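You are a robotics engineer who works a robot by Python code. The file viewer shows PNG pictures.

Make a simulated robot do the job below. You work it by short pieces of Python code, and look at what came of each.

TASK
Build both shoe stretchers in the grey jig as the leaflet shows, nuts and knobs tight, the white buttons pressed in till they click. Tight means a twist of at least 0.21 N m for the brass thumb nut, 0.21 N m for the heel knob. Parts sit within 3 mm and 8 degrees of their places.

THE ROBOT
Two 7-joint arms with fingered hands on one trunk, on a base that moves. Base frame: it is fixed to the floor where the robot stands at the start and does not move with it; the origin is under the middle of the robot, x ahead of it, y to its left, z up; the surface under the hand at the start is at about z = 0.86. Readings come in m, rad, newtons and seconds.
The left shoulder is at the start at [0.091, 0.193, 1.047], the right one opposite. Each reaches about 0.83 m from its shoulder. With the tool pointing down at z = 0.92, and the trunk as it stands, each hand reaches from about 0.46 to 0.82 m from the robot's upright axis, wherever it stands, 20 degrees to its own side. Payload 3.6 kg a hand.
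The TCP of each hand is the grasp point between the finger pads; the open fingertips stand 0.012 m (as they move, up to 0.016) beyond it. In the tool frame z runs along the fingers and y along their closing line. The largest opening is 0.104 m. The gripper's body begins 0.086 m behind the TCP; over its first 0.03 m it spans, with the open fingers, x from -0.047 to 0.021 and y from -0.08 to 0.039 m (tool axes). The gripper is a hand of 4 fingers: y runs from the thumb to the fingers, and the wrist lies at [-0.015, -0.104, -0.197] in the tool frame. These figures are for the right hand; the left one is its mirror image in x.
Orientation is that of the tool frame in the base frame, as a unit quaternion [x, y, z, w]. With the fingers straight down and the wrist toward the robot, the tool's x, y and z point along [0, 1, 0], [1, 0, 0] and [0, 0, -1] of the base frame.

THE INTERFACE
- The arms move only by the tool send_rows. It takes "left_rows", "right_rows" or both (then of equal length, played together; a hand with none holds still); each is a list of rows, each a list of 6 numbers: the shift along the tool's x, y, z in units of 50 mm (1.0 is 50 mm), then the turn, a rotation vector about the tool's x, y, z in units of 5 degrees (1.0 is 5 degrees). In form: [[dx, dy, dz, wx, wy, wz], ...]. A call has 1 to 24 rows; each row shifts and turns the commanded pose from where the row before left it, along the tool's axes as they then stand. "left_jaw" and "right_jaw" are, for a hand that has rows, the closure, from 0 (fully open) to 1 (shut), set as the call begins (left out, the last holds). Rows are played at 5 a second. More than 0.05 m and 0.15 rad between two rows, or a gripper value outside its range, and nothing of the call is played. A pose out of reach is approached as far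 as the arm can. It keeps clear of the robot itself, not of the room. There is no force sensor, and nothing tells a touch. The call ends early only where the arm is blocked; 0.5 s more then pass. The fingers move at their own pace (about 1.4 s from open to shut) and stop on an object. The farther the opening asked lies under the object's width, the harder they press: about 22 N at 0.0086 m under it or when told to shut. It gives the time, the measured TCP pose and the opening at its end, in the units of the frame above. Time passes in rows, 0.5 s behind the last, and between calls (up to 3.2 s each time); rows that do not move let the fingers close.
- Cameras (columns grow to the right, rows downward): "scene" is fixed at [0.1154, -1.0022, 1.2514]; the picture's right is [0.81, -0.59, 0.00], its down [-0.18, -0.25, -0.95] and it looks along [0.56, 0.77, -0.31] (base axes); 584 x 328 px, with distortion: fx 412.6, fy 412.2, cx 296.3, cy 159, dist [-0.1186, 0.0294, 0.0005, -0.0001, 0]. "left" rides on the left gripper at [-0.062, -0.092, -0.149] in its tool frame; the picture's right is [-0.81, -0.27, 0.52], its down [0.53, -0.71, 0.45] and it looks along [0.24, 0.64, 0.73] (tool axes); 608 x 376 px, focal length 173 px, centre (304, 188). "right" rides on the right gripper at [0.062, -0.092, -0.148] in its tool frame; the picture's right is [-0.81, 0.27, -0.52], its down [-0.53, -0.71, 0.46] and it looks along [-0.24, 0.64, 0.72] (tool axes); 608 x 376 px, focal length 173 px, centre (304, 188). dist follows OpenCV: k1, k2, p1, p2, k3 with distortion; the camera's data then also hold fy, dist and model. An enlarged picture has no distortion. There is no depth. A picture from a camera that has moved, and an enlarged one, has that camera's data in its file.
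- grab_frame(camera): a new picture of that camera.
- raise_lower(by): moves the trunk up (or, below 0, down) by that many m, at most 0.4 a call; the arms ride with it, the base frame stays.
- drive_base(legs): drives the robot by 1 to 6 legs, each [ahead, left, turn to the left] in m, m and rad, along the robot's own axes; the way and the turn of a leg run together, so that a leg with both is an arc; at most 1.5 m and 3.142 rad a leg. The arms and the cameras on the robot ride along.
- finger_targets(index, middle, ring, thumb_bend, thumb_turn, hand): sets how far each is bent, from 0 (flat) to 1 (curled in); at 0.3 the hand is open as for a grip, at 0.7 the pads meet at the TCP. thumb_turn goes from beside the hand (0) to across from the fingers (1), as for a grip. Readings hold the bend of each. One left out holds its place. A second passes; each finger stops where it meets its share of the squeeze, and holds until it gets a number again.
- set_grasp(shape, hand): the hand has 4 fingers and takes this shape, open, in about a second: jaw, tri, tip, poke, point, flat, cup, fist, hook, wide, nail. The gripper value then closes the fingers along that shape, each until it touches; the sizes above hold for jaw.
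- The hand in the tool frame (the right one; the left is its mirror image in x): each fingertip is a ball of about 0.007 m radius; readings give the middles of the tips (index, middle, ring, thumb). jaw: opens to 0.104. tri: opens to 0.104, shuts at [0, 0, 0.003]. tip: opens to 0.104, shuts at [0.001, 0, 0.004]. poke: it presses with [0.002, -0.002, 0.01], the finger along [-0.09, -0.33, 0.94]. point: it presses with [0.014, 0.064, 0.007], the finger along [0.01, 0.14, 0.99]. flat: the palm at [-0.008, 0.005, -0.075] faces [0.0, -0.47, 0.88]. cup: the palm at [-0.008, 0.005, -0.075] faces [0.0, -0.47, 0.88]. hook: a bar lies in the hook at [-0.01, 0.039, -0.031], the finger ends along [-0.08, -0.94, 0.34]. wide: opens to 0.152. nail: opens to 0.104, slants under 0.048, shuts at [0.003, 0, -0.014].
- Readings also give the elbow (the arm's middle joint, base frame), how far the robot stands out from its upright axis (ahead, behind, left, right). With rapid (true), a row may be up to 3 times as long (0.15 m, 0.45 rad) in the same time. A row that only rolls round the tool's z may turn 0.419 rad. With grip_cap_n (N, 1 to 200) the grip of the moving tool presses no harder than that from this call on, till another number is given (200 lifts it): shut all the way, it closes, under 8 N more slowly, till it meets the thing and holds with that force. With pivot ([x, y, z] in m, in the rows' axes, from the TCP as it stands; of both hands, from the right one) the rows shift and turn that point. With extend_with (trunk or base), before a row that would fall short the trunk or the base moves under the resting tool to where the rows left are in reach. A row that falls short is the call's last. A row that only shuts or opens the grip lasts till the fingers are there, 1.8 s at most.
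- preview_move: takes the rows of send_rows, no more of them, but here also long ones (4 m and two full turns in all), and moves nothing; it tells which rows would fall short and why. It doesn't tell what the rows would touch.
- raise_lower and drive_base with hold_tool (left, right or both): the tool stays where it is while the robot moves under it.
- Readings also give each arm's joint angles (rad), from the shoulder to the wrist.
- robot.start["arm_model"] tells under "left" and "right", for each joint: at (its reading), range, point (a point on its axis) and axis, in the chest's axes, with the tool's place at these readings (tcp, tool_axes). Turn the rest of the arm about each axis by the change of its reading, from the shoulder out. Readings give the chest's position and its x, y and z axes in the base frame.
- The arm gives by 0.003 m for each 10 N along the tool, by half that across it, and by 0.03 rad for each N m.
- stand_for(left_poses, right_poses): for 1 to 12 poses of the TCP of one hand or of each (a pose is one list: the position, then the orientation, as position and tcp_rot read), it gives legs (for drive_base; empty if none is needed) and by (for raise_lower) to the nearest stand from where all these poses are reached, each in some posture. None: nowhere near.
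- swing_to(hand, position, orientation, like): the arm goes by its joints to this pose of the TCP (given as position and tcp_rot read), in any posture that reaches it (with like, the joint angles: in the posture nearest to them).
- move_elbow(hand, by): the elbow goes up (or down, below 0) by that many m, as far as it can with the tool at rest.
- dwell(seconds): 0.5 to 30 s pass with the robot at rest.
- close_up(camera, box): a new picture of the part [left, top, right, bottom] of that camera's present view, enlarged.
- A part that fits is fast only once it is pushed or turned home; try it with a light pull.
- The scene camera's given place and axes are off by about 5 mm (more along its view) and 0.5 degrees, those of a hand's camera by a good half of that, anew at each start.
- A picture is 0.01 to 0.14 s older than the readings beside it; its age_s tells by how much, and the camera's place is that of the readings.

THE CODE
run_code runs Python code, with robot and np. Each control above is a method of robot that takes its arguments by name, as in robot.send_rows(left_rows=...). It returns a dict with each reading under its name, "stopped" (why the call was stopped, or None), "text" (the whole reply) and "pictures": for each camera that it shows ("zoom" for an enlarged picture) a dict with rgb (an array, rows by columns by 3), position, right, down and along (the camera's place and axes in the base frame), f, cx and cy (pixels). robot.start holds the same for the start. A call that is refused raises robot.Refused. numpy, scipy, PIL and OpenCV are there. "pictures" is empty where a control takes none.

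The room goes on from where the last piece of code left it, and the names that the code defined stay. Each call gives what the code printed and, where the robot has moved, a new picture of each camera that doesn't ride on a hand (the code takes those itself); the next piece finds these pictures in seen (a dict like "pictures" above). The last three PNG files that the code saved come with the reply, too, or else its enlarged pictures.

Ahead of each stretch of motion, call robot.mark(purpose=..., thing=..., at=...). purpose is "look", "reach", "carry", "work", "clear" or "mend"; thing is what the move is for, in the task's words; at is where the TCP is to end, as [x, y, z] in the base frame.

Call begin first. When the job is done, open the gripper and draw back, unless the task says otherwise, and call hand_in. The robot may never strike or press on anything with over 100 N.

Request:
begin()

```text
The code runs in /workdir/runs/start0.
time: 0.0
left_position: [0.5818, 0.0116, 1.1475]
left_tcp_rot: [0.707, 0.707, 0.0, 0.0]
left_width: 0.1035
left_shape: jaw
left_bend: [0.3, 0.3, 0.3, 0.3, 0.97]
left_fingertips: [[-0.006, 0.0586, 0.0029], [0.0114, 0.0584, 0.0039], [0.0278, 0.0601, 0.0], [-0.0003, -0.0595, 0.0014]]
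left_joint angles: [2.447, 0.141, -0.873, 1.283, 0.963, -2.011, 0.864]
left_elbow: [0.3879, 0.215, 1.1436]
right_position: [0.4188, -0.4023, 1.1826]
right_tcp_rot: [0.707, 0.707, -0.001, 0.0]
right_width: 0.1037
right_shape: jaw
right_bend: [0.3, 0.3, 0.3, 0.3, 0.97]
right_fingertips: [[0.007, 0.0582, 0.0035], [-0.0119, 0.0594, 0.0038], [-0.0275, 0.0596, 0.0], [-0.0001, -0.0595, 0.0023]]
right_joint angles: [0.778, 2.033, 0.539, 1.604, 1.976, -1.562, 0.262]
right_elbow: [0.0906, -0.4637, 1.2003]
trunk travel left (down, up): [-0.275, 0.261]
robot x, y, heading: [0.0021, 0.0003, 0.002]
stands out: [0.658, 0.288, 0.29, 0.535]
chest position: [0.0743, -0.0002, 1.0595]
chest axes: [[0.8142, 0.0, -0.5806], [0.0, 1.0, 0.0], [0.5806, 0.0, 0.8142]]
at 0 s; pictures: scene
```

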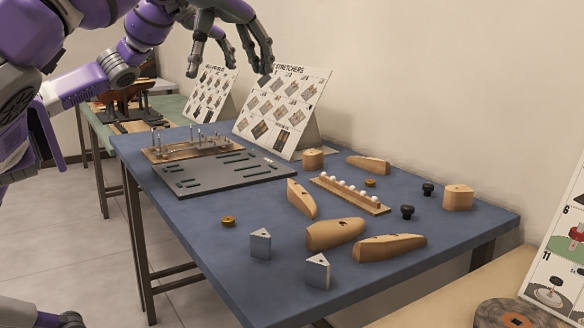

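```python
from PIL import Image
import cv2, json
print(robot.start.keys())
def save(p,name,scale=1):
    im=Image.fromarray(p['rgb'])
    if scale!=1: im=im.resize((int(im.width*scale),int(im.height*scale)),Image.LANCZOS)
    im.save(name)
z=robot.close_up(camera='scene',box=[225,55,345,165])
print(z['text']); 
save(z['pictures']['zoom'],'leaf.png')
print({k:v for k,v in z['pictures']['zoom'].items() if k!='rgb'}, z['pictures']['zoom']['rgb'].shape)
l=robot.grab_frame(camera='left'); r=robot.grab_frame(camera='right')
save(l['pictures']['left'],'l.png',2); save(r['pictures']['right'],'r.png',2)
print(robot.start['arm_model'])
```

```text
dict_keys(['stopped', 'text', 'time', 'left_position', 'left_tcp_rot', 'left_width', 'left_shape', 'left_bend', 'left_fingertips', 'left_joint angles', 'left_elbow', 'right_position', 'right_tcp_rot', 'right_width', 'right_shape', 'right_bend', 'right_fingertips', 'right_joint angles', 'right_elbow', 'trunk travel left (down, up)', 'robot x, y, heading', 'stands out', 'chest position', 'chest axes', 'pictures', 'arm_model'])
2.94 times; it has an f, cx and cy of its own
{'position': array([ 0.1154, -1.0022,  1.2514]), 'right': array([ 0.8097, -0.5868,  0.    ]), 'down': array([-0.1802, -0.2486, -0.9517]), 'along': array([ 0.5585,  0.7706, -0.3071]), 'f': 1213.6, 'cx': 325.6, 'cy': 309.6, 'age_s': 0.09} (327, 584, 3)
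{'left': {'at': [2.44643, 0.14067, -0.87301, 1.28352, 0.9629, -2.0101, 0.86359], 'range': [[-1.15192, 2.96706], [-0.40143, 2.56563], [-2.56563, 2.56563], [0.03491, 2.51327], [-2.86234, 2.86234], [-2.00713, 2.00713], [-3.00197, 3.00197]], 'point': [[0.02, 0.1246, 0.0], [0.02, 0.1926, 0.0], [0.0794, 0.2057, 0.0712], [0.2055, 0.2142, 0.2517], [0.2057, 0.161, 0.3324], [0.1612, 0.0263, 0.4673], [0.2136, 0.0263, 0.4507]], 'axis': [[0.0, -1.0, 0.0], [-0.768, 0.0, 0.6405], [-0.6341, -0.1402, -0.7604], [0.6462, -0.6362, -0.4216], [0.2276, 0.6879, -0.6892], [-0.2289, -0.6502, -0.7245], [-0.9534, -0.0006, 0.3017]], 'slides': [False, False, False, False, False, False, False], 'tcp': [0.3607, 0.0114, 0.3672], 'tool_axes': [[-0.0007, 1.0, -0.0004], [0.8147, 0.0008, 0.5799], [0.5799, 0.0001, -0.8147]]}, 'right': {'at': [0.77842, 2.03331, 0.53913, 1.60361, 1.97589, -1.56242, 0.2618], 'range': [[-1.15192, 2.96706], [-0.40143, 2.56563], [-2.56563, 2.56563], [0.03491, 2.51327], [-2.86234, 2.86234], [-2.00713, 2.00713], [-3.00197, 3.00197]], 'point': [[0.02, -0.1246, 0.0], [0.02, -0.1926, 0.0], [-0.0093, -0.2764, 0.0297], [-0.0693, -0.4652, 0.1262], [-0.0507, -0.4672, 0.221], [0.0078, -0.4166, 0.401], [0.0602, -0.4167, 0.3844]], 'axis': [[0.0, -1.0, 0.0], [-0.712, 0.0, -0.7022], [-0.3133, -0.895, 0.3177], [-0.9048, 0.3829, 0.1863], [0.2985, 0.2583, 0.9188], [0.0774, -0.9661, 0.2464], [0.9537, -0.0003, -0.3007]], 'slides': [False, False, False, False, False, False, False], 'tcp': [0.2074, -0.4017, 0.3011], 'tool_axes': [[0.0005, 1.0, 0.0005], [0.8141, -0.0007, 0.5807], [0.5807, 0.0001, -0.8141]]}}
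at 0 s; pictures: leaf.png, l.png, r.png
```

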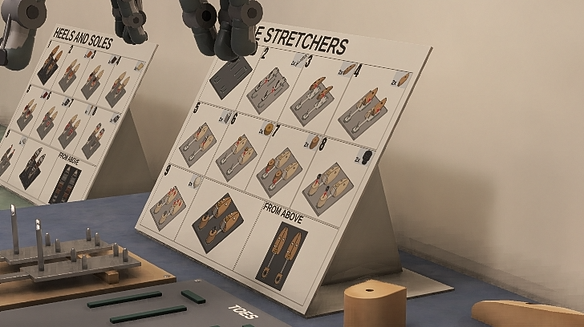

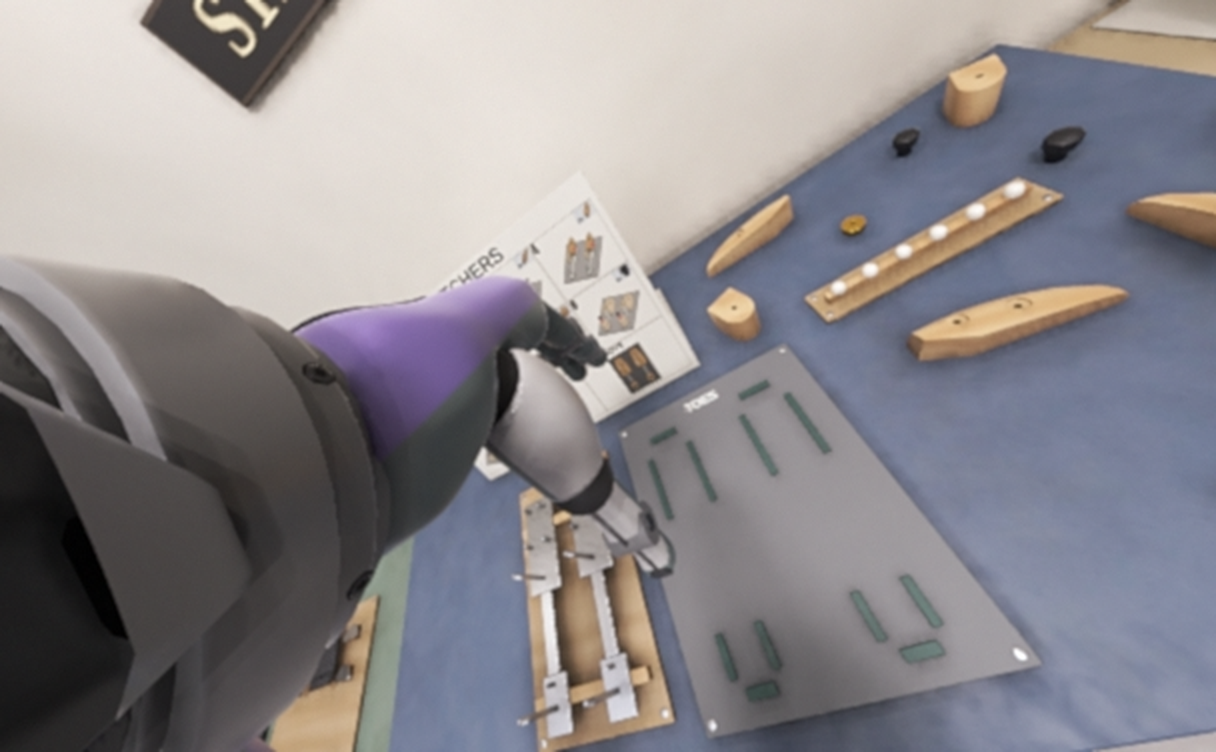

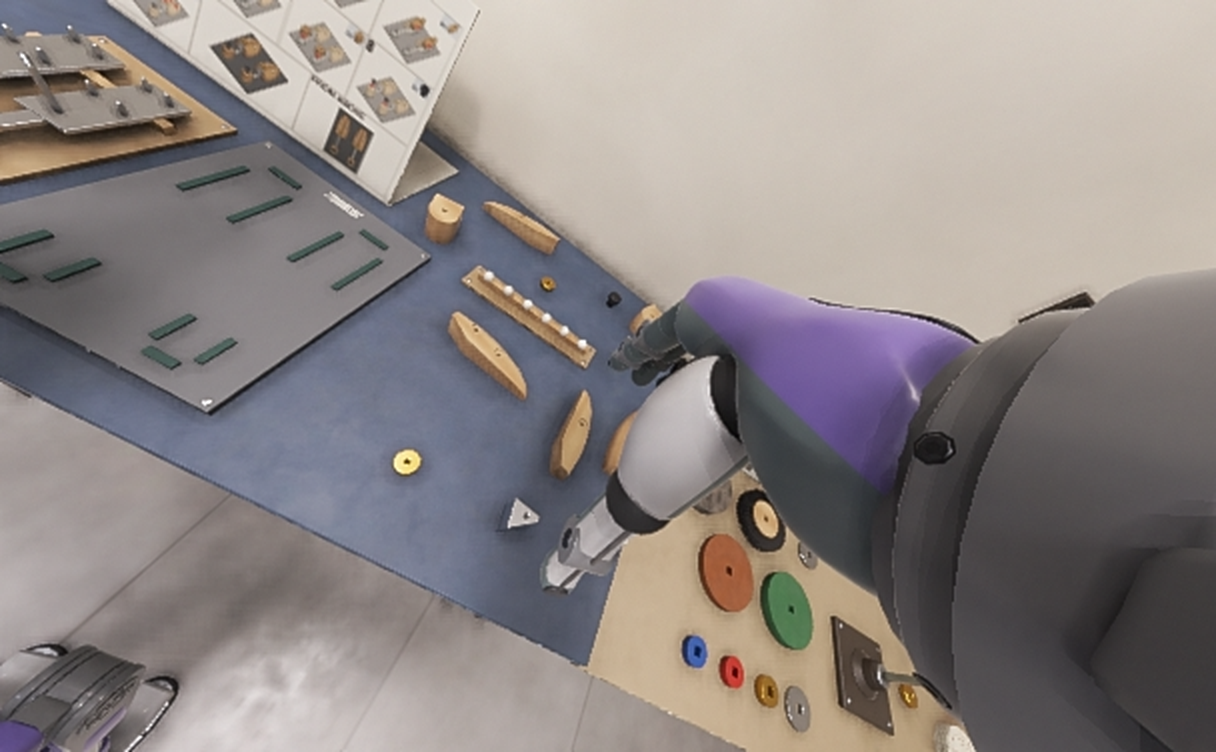

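```python
def zoom(cam,box,name=None,scale=2):
    z=robot.close_up(camera=cam,box=box)
    p=z['pictures']['zoom']
    if name: save(p,name,scale)
    return p
a=zoom('scene',[235,62,332,117],'a.png',2.5)
b=zoom('scene',[228,85,325,140],'b.png',2.5)
c=zoom('scene',[222,108,319,163],'c.png',2.5)
```

```text
at 0 s; pictures: a.png, b.png, c.png
```

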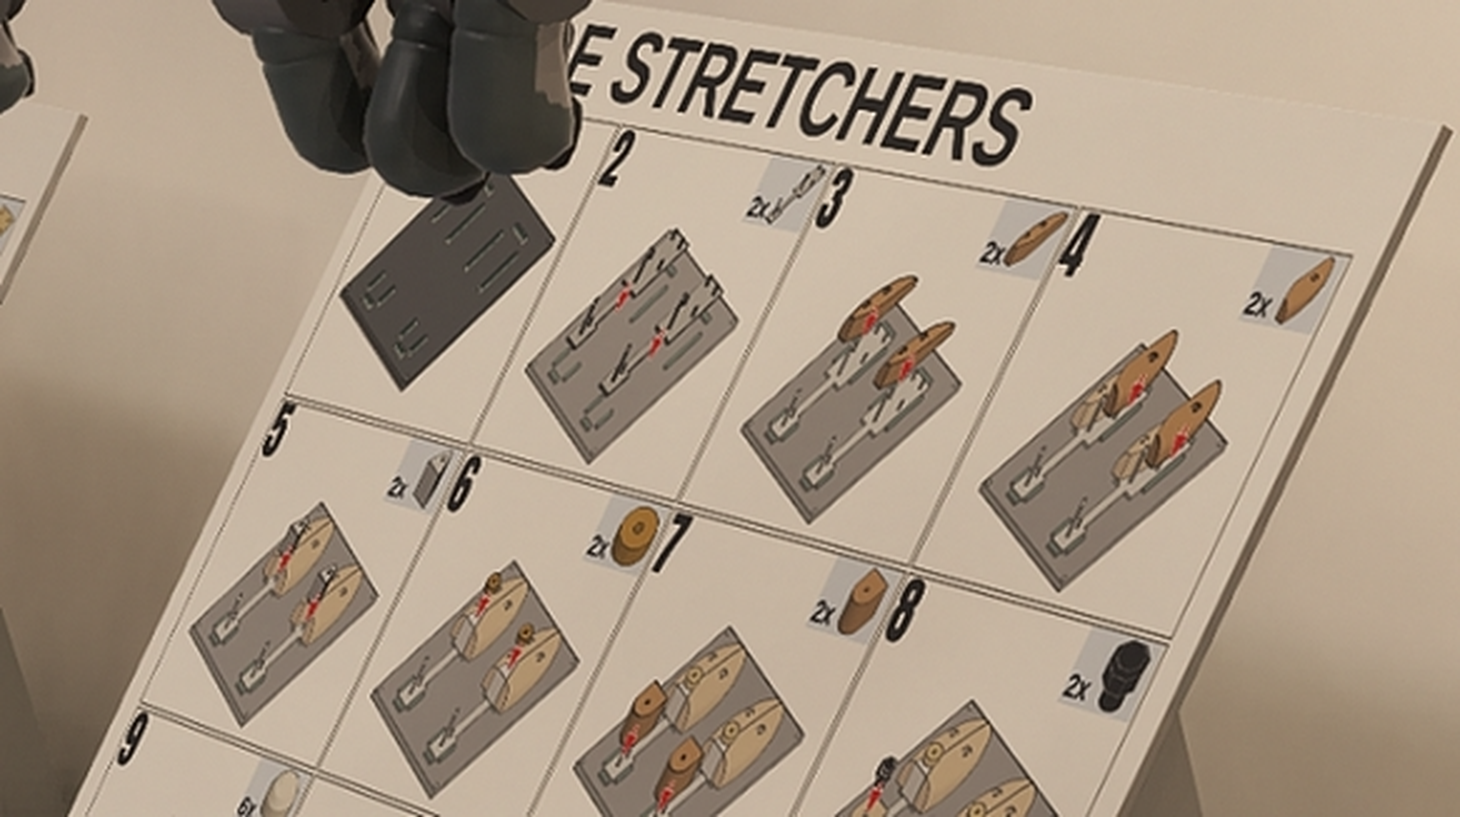

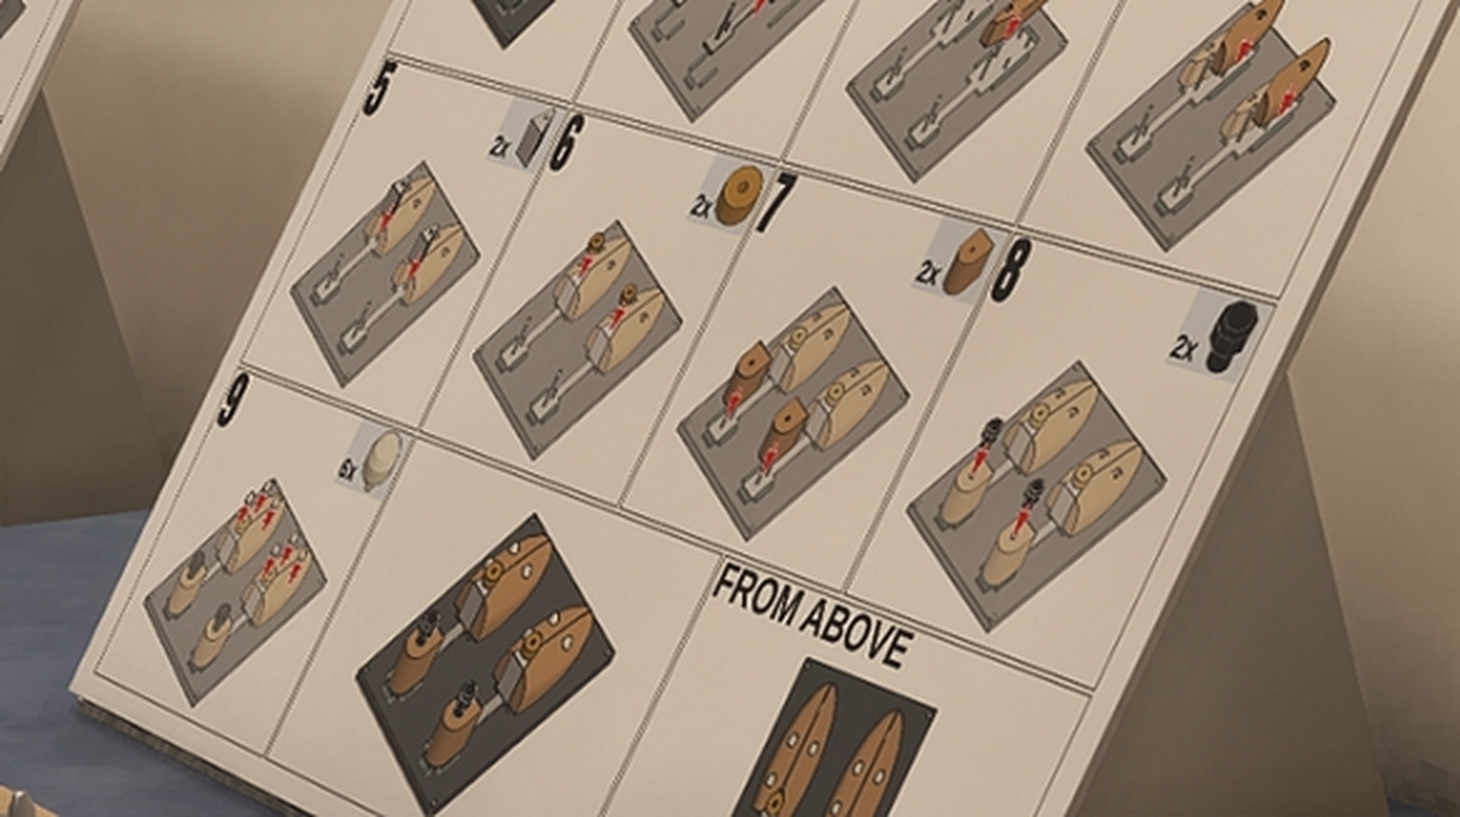

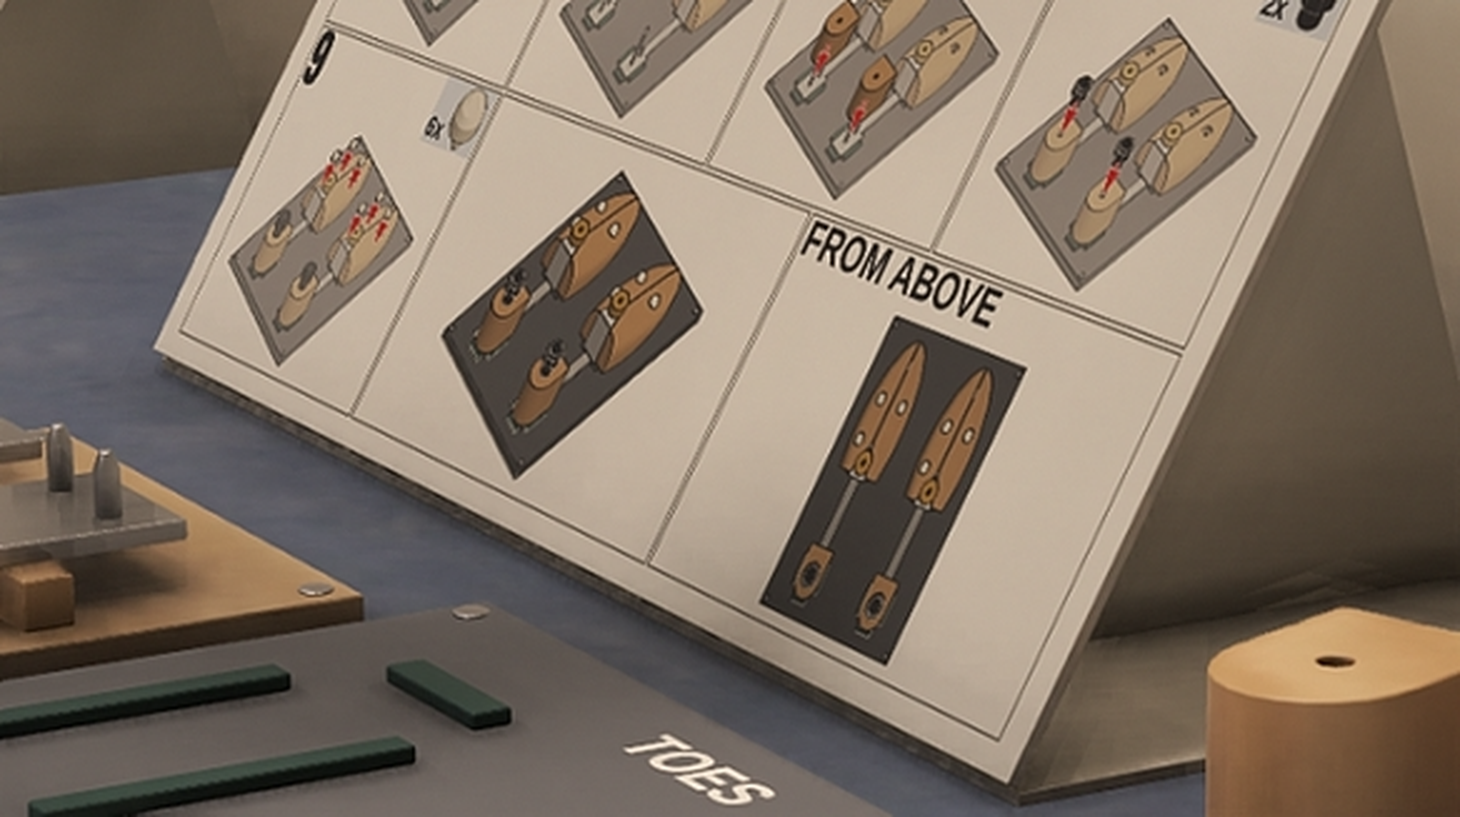

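```python
a=zoom('scene',[135,115,245,177],'a.png',2.5)
b=zoom('scene',[140,135,305,215],'b.png',2.5)
c=zoom('scene',[280,135,480,245],'c.png',2.5)
```

```text
at 0 s; pictures: a.png, b.png, c.png
```

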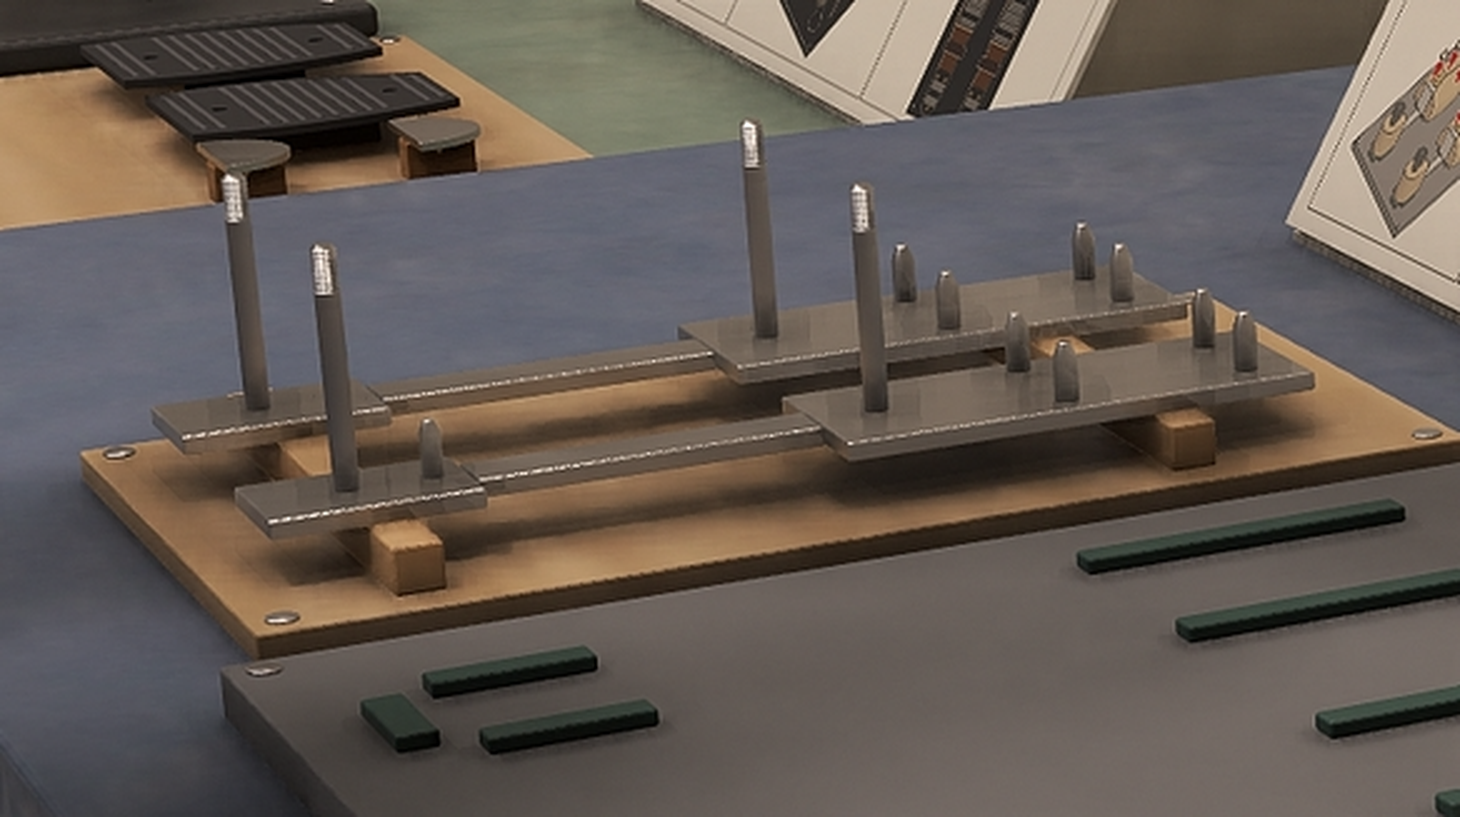

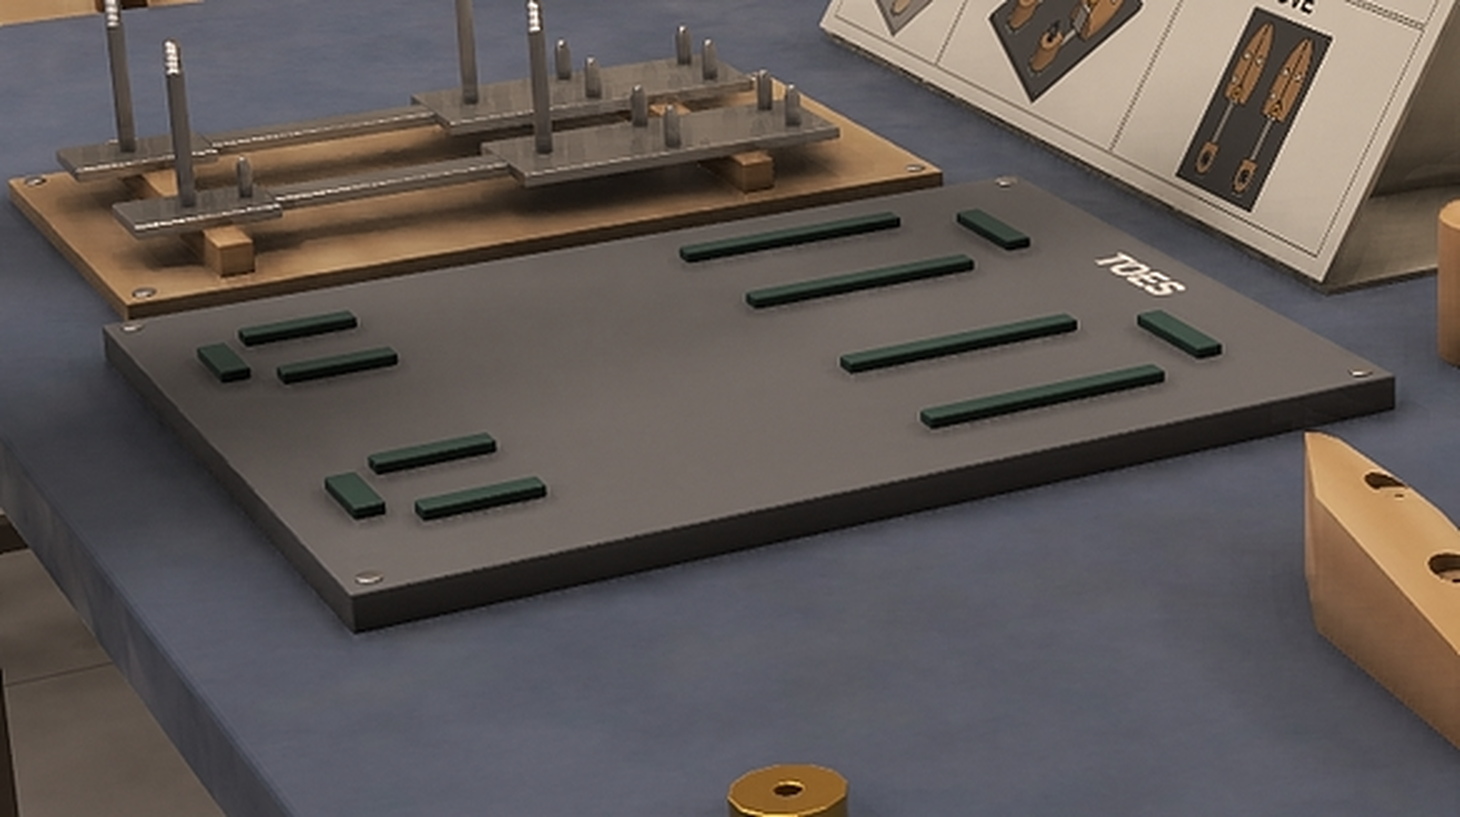

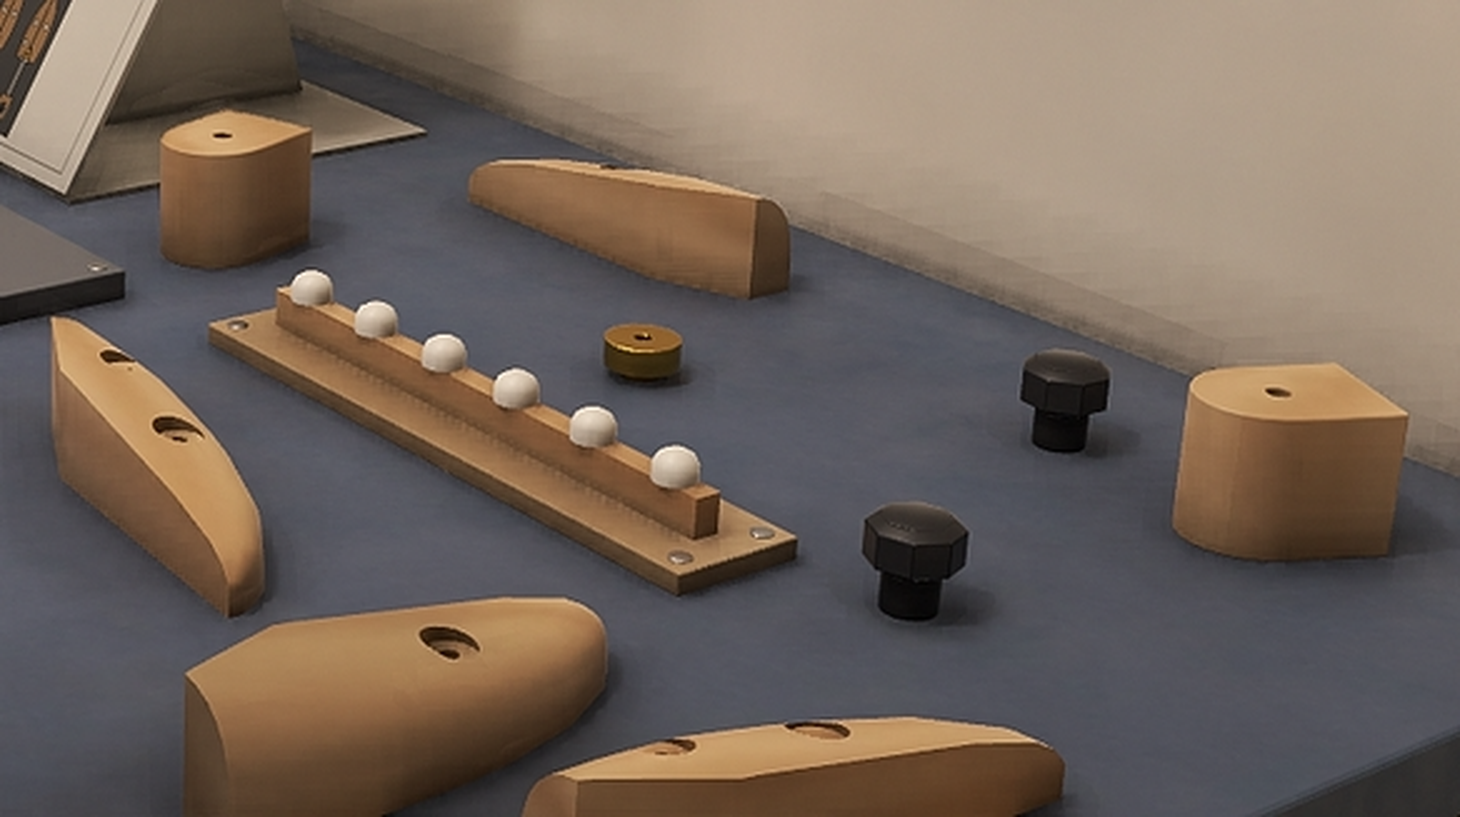

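```python
a=zoom('scene',[210,205,350,295],'a.png',2.5)
b=zoom('scene',[295,195,435,275],'b.png',2.5)
c=zoom('scene',[280,140,400,220],'c.png',2.5)
```

```text
at 0 s; pictures: a.png, b.png, c.png
```

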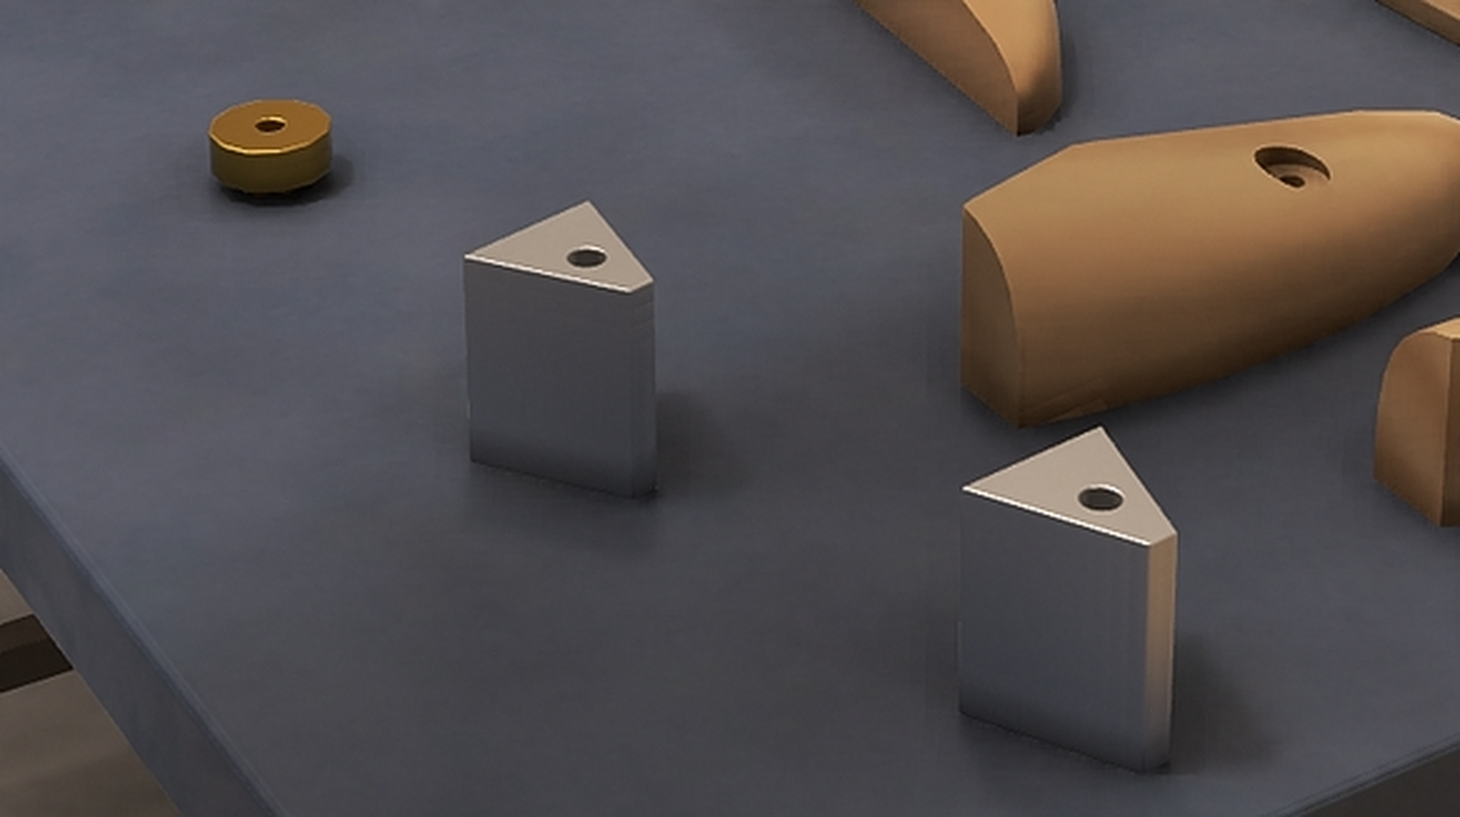

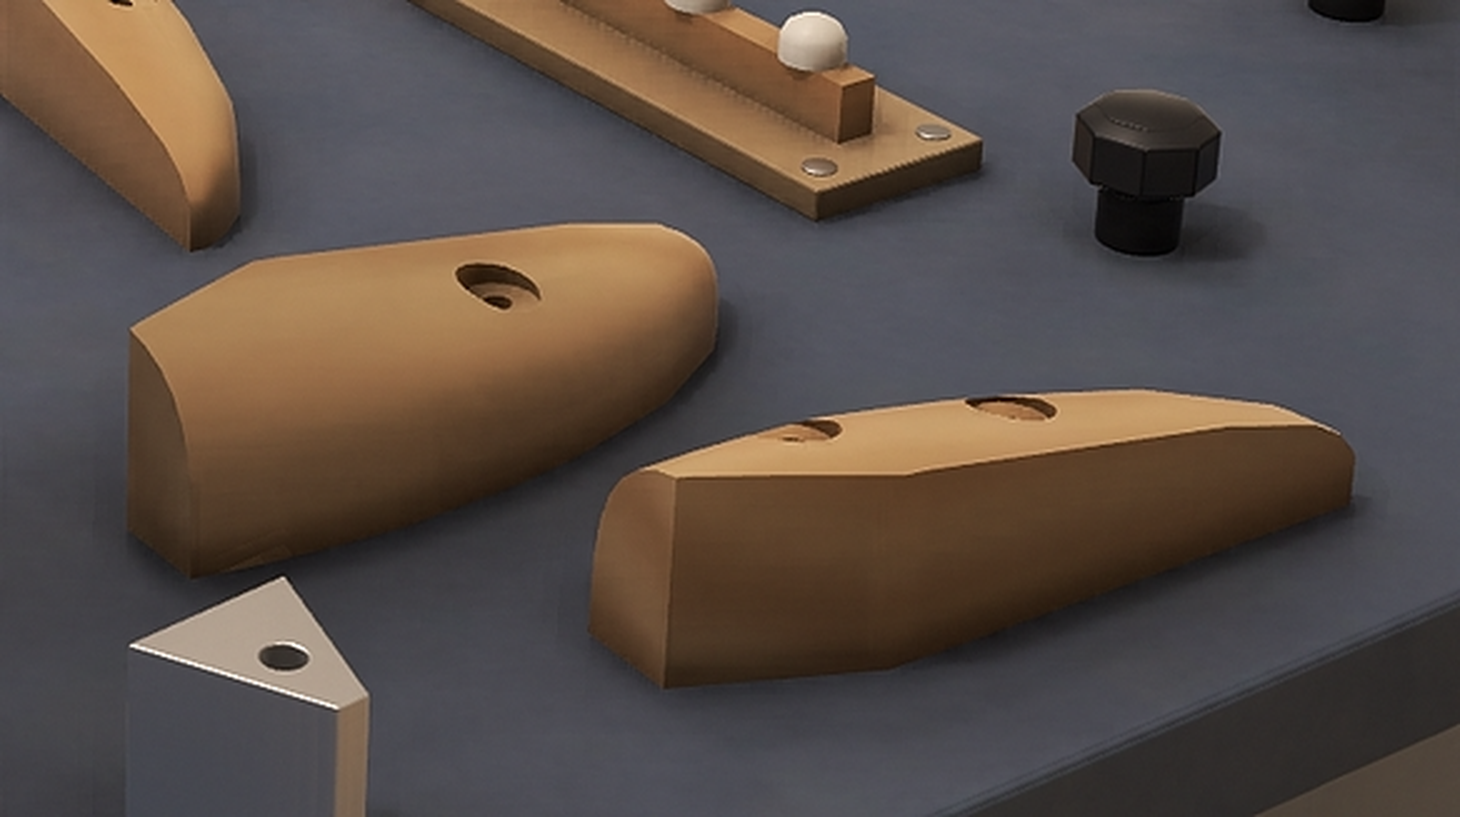

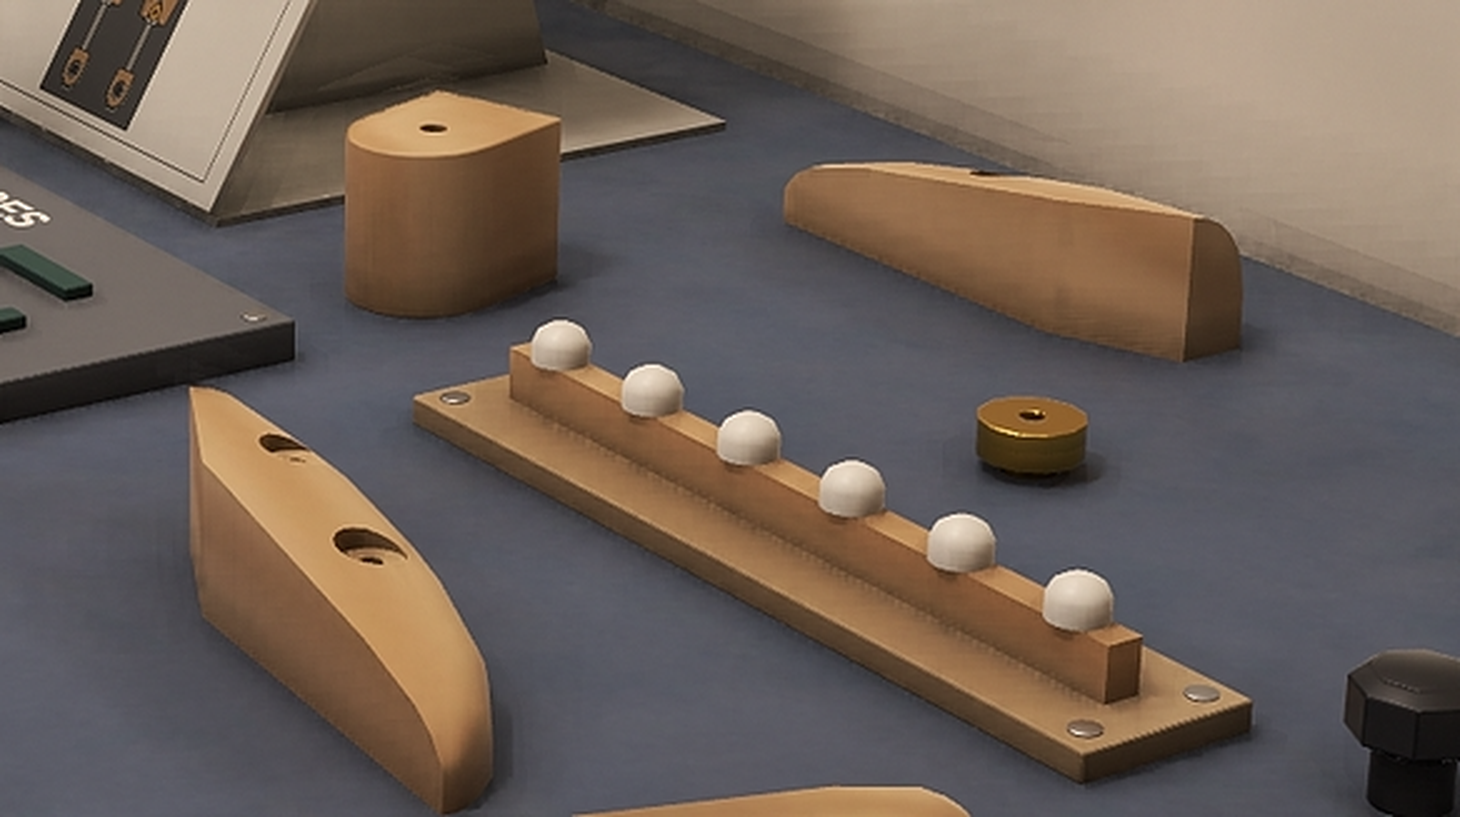

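```python
import time, pickle
from scipy.spatial.transform import Rotation as Rot
from scipy.optimize import least_squares
np.set_printoptions(precision=4,suppress=True,linewidth=160)
t=time.time()
p=zoom('left',[250,150,351,212]); print(time.time()-t,{k:v for k,v in p.items() if k!='rgb'},p['rgb'].shape)
p=zoom('left',[250,150,300,181]); print(time.time()-t,{k:v for k,v in p.items() if k!='rgb'},p['rgb'].shape)
p=zoom('scene',[250,150,347,204]); print(time.time()-t,{k:v for k,v in p.items() if k!='rgb'},p['rgb'].shape)
print({k:v for k,v in l['pictures']['left'].items() if k!='rgb'})
print({k:v for k,v in r['pictures']['right'].items() if k!='rgb'})
print({k:v for k,v in robot.start['pictures']['scene'].items() if k!='rgb'})
print([m for m in dir(robot) if not m.startswith('_')])
import os; print(os.cpu_count())
```

```text
1.1414825916290283 {'position': array([ 0.489 , -0.0503,  1.2982]), 'right': array([-0.2735, -0.8115, -0.5164]), 'down': array([-0.7145,  0.5308, -0.4557]), 'along': array([ 0.6439,  0.2442, -0.725 ]), 'f': 1044.0, 'cx': 325.1, 'cy': 230.1, 'age_s': 0.087} (376, 608, 3)
1.9674866199493408 {'position': array([ 0.489 , -0.0503,  1.2982]), 'right': array([-0.2735, -0.8115, -0.5164]), 'down': array([-0.7145,  0.5308, -0.4557]), 'along': array([ 0.6439,  0.2442, -0.725 ]), 'f': 2103.5, 'cx': 655.7, 'cy': 460.9, 'age_s': 0.087} (376, 608, 3)
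2.7540781497955322 {'position': array([ 0.1154, -1.0022,  1.2514]), 'right': array([ 0.8097, -0.5868,  0.    ]), 'down': array([-0.1802, -0.2486, -0.9517]), 'along': array([ 0.5585,  0.7706, -0.3071]), 'f': 2475.5, 'cx': 278.6, 'cy': 55.2, 'age_s': 0.09} (327, 584, 3)
{'position': array([ 0.489 , -0.0503,  1.2982]), 'right': array([-0.2735, -0.8115, -0.5164]), 'down': array([-0.7145,  0.5308, -0.4557]), 'along': array([ 0.6439,  0.2442, -0.725 ]), 'f': 173.4, 'cx': 304.0, 'cy': 188.0, 'age_s': 0.087}
{'position': array([ 0.3245, -0.3395,  1.3306]), 'right': array([ 0.2744, -0.8108,  0.517 ]), 'down': array([-0.7138, -0.532 , -0.4556]), 'along': array([ 0.6444, -0.2441, -0.7247]), 'f': 173.4, 'cx': 304.0, 'cy': 188.0, 'age_s': 0.082}
{'position': array([ 0.1154, -1.0022,  1.2514]), 'right': array([ 0.8097, -0.5868,  0.    ]), 'down': array([-0.1802, -0.2486, -0.9517]), 'along': array([ 0.5585,  0.7706, -0.3071]), 'f': 412.6, 'cx': 296.3, 'cy': 159.0, 'fy': 412.2, 'dist': array([-0.1186,  0.0294,  0.0005, -0.0001,  0.    ]), 'model': 'radial', 'age_s': 0.09}
['Refused', 'start']
2
at 0 s; pictures: 014_zoom.png, 015_zoom.png, 016_zoom.png
```

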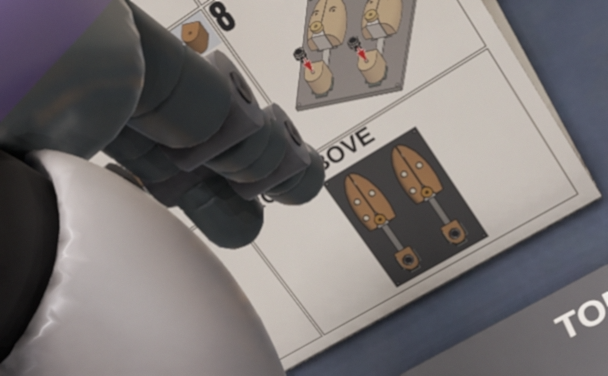

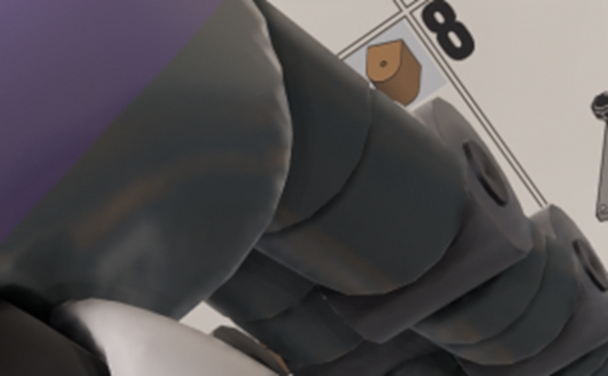

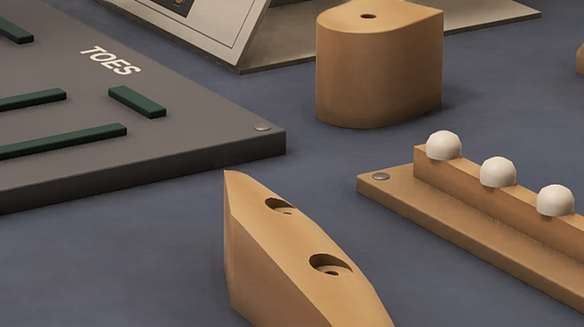

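```python
lib=r'''
import numpy as np, cv2, time, pickle
from PIL import Image
from scipy.spatial.transform import Rotation as Rot
from scipy.optimize import least_squares
np.set_printoptions(precision=4,suppress=True,linewidth=160)
A=np.array
def Rc(p): return np.stack([p['right'],p['down'],p['along']],1)
def hires(cam,box,S=6):
    """stitched pinhole picture; continuous coords (pixel centre = i+0.5)"""
    W,H=(584,328) if cam=='scene' else (608,376)
    tw,th=W/S,H/S
    l,t,r,b=box
    nx=max(1,int(np.ceil((r-l-4)/(tw-6)))); ny=max(1,int(np.ceil((b-t-4)/(th-5))))
    xs=np.linspace(l,r-tw,nx) if nx>1 else [(l+r-tw)/2]
    ys=np.linspace(t,b-th,ny) if ny>1 else [(t+b-th)/2]
    tiles=[]
    for y in ys:
        for x in xs:
            x=min(max(x,0),W-tw); y=min(max(y,0),H-th)
            tiles.append(robot.close_up(camera=cam,box=[int(round(x)),int(round(y)),min(W,int(round(x))+int(tw)),min(H,int(round(y))+int(th))])['pictures']['zoom'])
    f=tiles[0]['f']
    x0=min(-q['cx']/q['f'] for q in tiles); x1=max((q['rgb'].shape[1]-q['cx'])/q['f'] for q in tiles)
    y0=min(-q['cy']/q['f'] for q in tiles); y1=max((q['rgb'].shape[0]-q['cy'])/q['f'] for q in tiles)
    w,h=int(round((x1-x0)*f)),int(round((y1-y0)*f)); cx,cy=-x0*f,-y0*f
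    acc=np.zeros((h,w,3),np.float32); wt=np.zeros((h,w),np.float32)
    for q in tiles:
        s=f/q['f']; hh,ww=q['rgb'].shape[:2]
        M=A([[s,0,cx-s*q['cx']+0.5*s-0.5],[0,s,cy-s*q['cy']+0.5*s-0.5]])
        wx=np.minimum(np.arange(ww)+.2,ww-np.arange(ww)-.8).clip(0,15); wy=np.minimum(np.arange(hh)+.2,hh-np.arange(hh)-.8).clip(0,15)
        m=cv2.warpAffine(np.outer(wy,wx).astype(np.float32),M,(w,h))
        acc+=cv2.warpAffine(q['rgb'].astype(np.float32),M,(w,h),flags=cv2.INTER_CUBIC,borderMode=cv2.BORDER_REPLICATE)*m[...,None]; wt+=m
    p={k:v for k,v in tiles[0].items() if k!='rgb'}
    p.update(rgb=(acc/np.maximum(wt,1e-6)[...,None]).clip(0,255).astype(np.uint8),f=f,cx=cx,cy=cy,cam=cam)
    return p
CAL={'scene':np.zeros(6),'left':np.zeros(6),'right':np.zeros(6)}
def pose(p,cal=None):
    c=(cal or CAL)[p['cam']]
    R=Rc(p); U,_,Vt=np.linalg.svd(R); R=U@Vt
    R2=R@Rot.from_rotvec(c[3:]).as_matrix(); P=p['position']+R@c[:3]
    if 'dT' in p:
        P=P+p['dT'][:3]; R2=Rot.from_rotvec(p['dT'][3:]).as_matrix()@R2
    return P,R2
def proj(p,X,cal=None):
    P,R=pose(p,cal); c=(A(X,float)-P)@R
    return np.stack([p['cx']+p['f']*c[...,0]/c[...,2],p['cy']+p['f']*c[...,1]/c[...,2]],-1)
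def ray(p,uv,cal=None):
    P,R=pose(p,cal); d=R@A([(uv[0]-p['cx'])/p['f'],(uv[1]-p['cy'])/p['f'],1]); return P,d/np.linalg.norm(d)
def onz(p,uv,z):
    P,d=ray(p,uv); return P+d*(z-P[2])/d[2]
def tri(obs):
    M=np.zeros((3,3)); b=np.zeros(3); rs=[ray(p,uv) for p,uv in obs]
    for P,d in rs:
        Q=np.eye(3)-np.outer(d,d); M+=Q; b+=Q@P
    X=np.linalg.solve(M,b)
    return X,A([np.linalg.norm(np.cross(X-P,d)) for P,d in rs])*1000
def crop(p,box,s=1.0):
    l,t,r,b=box; w,h=int((r-l)*s),int((b-t)*s)
    M=A([[s,0,-l*s+0.5*s-0.5],[0,s,-t*s+0.5*s-0.5]],float)
    src=p['rgb'] if s>=0.8 else cv2.GaussianBlur(p['rgb'],(0,0),0.4/s)
    q=dict(p); q.update(rgb=cv2.warpAffine(src,M,(w,h),flags=cv2.INTER_CUBIC),f=p['f']*s,cx=(p['cx']-l)*s,cy=(p['cy']-t)*s)
    return q
def look(p,X,half,size=600,up=(0,0,1),h=None):
    """virtual pinhole view from the same centre, aimed at X, half-width 'half' metres"""
    P,R=pose(p); a=A(X,float)-P; D=np.linalg.norm(a); a/=D
    r=np.cross(a,A(up,float)); r/=np.linalg.norm(r); d=np.cross(a,r); R2=np.stack([r,d,a],1)
    h=h or size; f=size/2*D/half
    K1=A([[p['f'],0,p['cx']-.5],[0,p['f'],p['cy']-.5],[0,0,1]]); K2=A([[f,0,size/2-.5],[0,f,h/2-.5],[0,0,1]])
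    Hm=K1@R.T@R2@np.linalg.inv(K2)
    q=dict(p); q['rgb']=cv2.warpPerspective(p['rgb'],Hm,(size,h),flags=cv2.INTER_CUBIC|cv2.WARP_INVERSE_MAP)
    q.update(f=f,cx=size/2,cy=h/2,position=P,right=r,down=d,along=a,cam='v',src=p,Hm=Hm); q.pop('dT',None)
    return q
CAL['v']=np.zeros(6)
def tosrc(q,uv):
    x=q['Hm']@A([uv[0]-.5,uv[1]-.5,1]); return x[:2]/x[2]+.5
def ortho(p,xr,yr,z,res=0.0005):
    """top view: up = +x, left = +y"""
    xs=np.arange(xr[1]-res/2,xr[0],-res); ys=np.arange(yr[1]-res/2,yr[0],-res)
    G=np.stack(np.broadcast_arrays(xs[:,None],ys[None,:],z),-1)
    uv=(proj(p,G)-.5).astype(np.float32)
    return cv2.remap(p['rgb'],uv[...,0],uv[...,1],cv2.INTER_CUBIC)
def ogrid(im,xr,yr,res,step=0.05,col=(255,255,0),alpha=.45):
    im=im.copy(); o=im.copy()
    for x in np.arange(np.ceil(xr[0]/step)*step,xr[1],step):
        v=int((xr[1]-x)/res); cv2.line(o,(0,v),(im.shape[1],v),col,1)
    for y in np.arange(np.ceil(yr[0]/step)*step,yr[1],step):
        u=int((yr[1]-y)/res); cv2.line(o,(u,0),(u,im.shape[0]),col,1)
    im=cv2.addWeighted(o,alpha,im,1-alpha,0)
    for x in np.arange(np.ceil(xr[0]/step)*step,xr[1],step):
        cv2.putText(im,'%.3g'%x,(2,int((xr[1]-x)/res)-2),0,.45,col,1,cv2.LINE_AA)
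    for y in np.arange(np.ceil(yr[0]/step)*step,yr[1],step):
        cv2.putText(im,'%.3g'%(round(y,4)),(int((yr[1]-y)/res)+2,12),0,.45,col,1,cv2.LINE_AA)
    return im
def put(im,name):
    if isinstance(im,dict): im=im['rgb']
    Image.fromarray(np.ascontiguousarray(im)).save(name)
def sheet(ims,n):
    ims=[i['rgb'] if isinstance(i,dict) else i for i in ims]
    h=max(i.shape[0] for i in ims); w=max(i.shape[1] for i in ims)
    out=np.zeros((h*int(np.ceil(len(ims)/n)),w*n,3),np.uint8)
    for k,i in enumerate(ims): out[k//n*h:k//n*h+i.shape[0],k%n*w:k%n*w+i.shape[1]]=i
    return out
def draw(p,lines=(),pts=(),col=(0,255,0),im=None,gamma=1.0):
    if im is None: im=(255*(p['rgb']/255.)**gamma).astype(np.uint8)
    for L in lines:
        uv=proj(p,A(L))-.5; cv2.polylines(im,[np.round(uv*16).astype(np.int32)],False,col,1,cv2.LINE_AA,4)
    for X in pts:
        u=np.round((proj(p,X)-.5)*16).astype(int); cv2.circle(im,tuple(int(a) for a in u),32,(255,0,0),1,cv2.LINE_AA,4)
    return im
def circ(c,r,n=40):
    t=np.linspace(0,2*np.pi,n+1); return A(c,float)+r*np.stack([np.cos(t),np.sin(t),0*t],1)
'''
open('lib.py','w').write(lib); exec(lib)
S0=hires('scene',[105,108,530,328])
L0=hires('left',[240,10,608,376])
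R0=hires('right',[0,0,360,330])
pickle.dump((S0,L0,R0),open('start.pk','wb'))
print(S0['rgb'].shape,L0['rgb'].shape,R0['rgb'].shape)
xr=(0.28,0.98); yr=(-0.62,0.42); res=0.0007
put(ogrid(ortho(L0,xr,yr,0.86,res),xr,yr,res),'a.png')
put(ogrid(ortho(R0,xr,yr,0.86,res),xr,yr,res),'b.png')
put(ogrid(ortho(S0,xr,yr,0.86,res),xr,yr,res),'c.png')
```

```text
(1333, 2580, 3) (2200, 2215, 3) (1982, 2167, 3)
at 0 s; pictures: a.png, b.png, c.png
```

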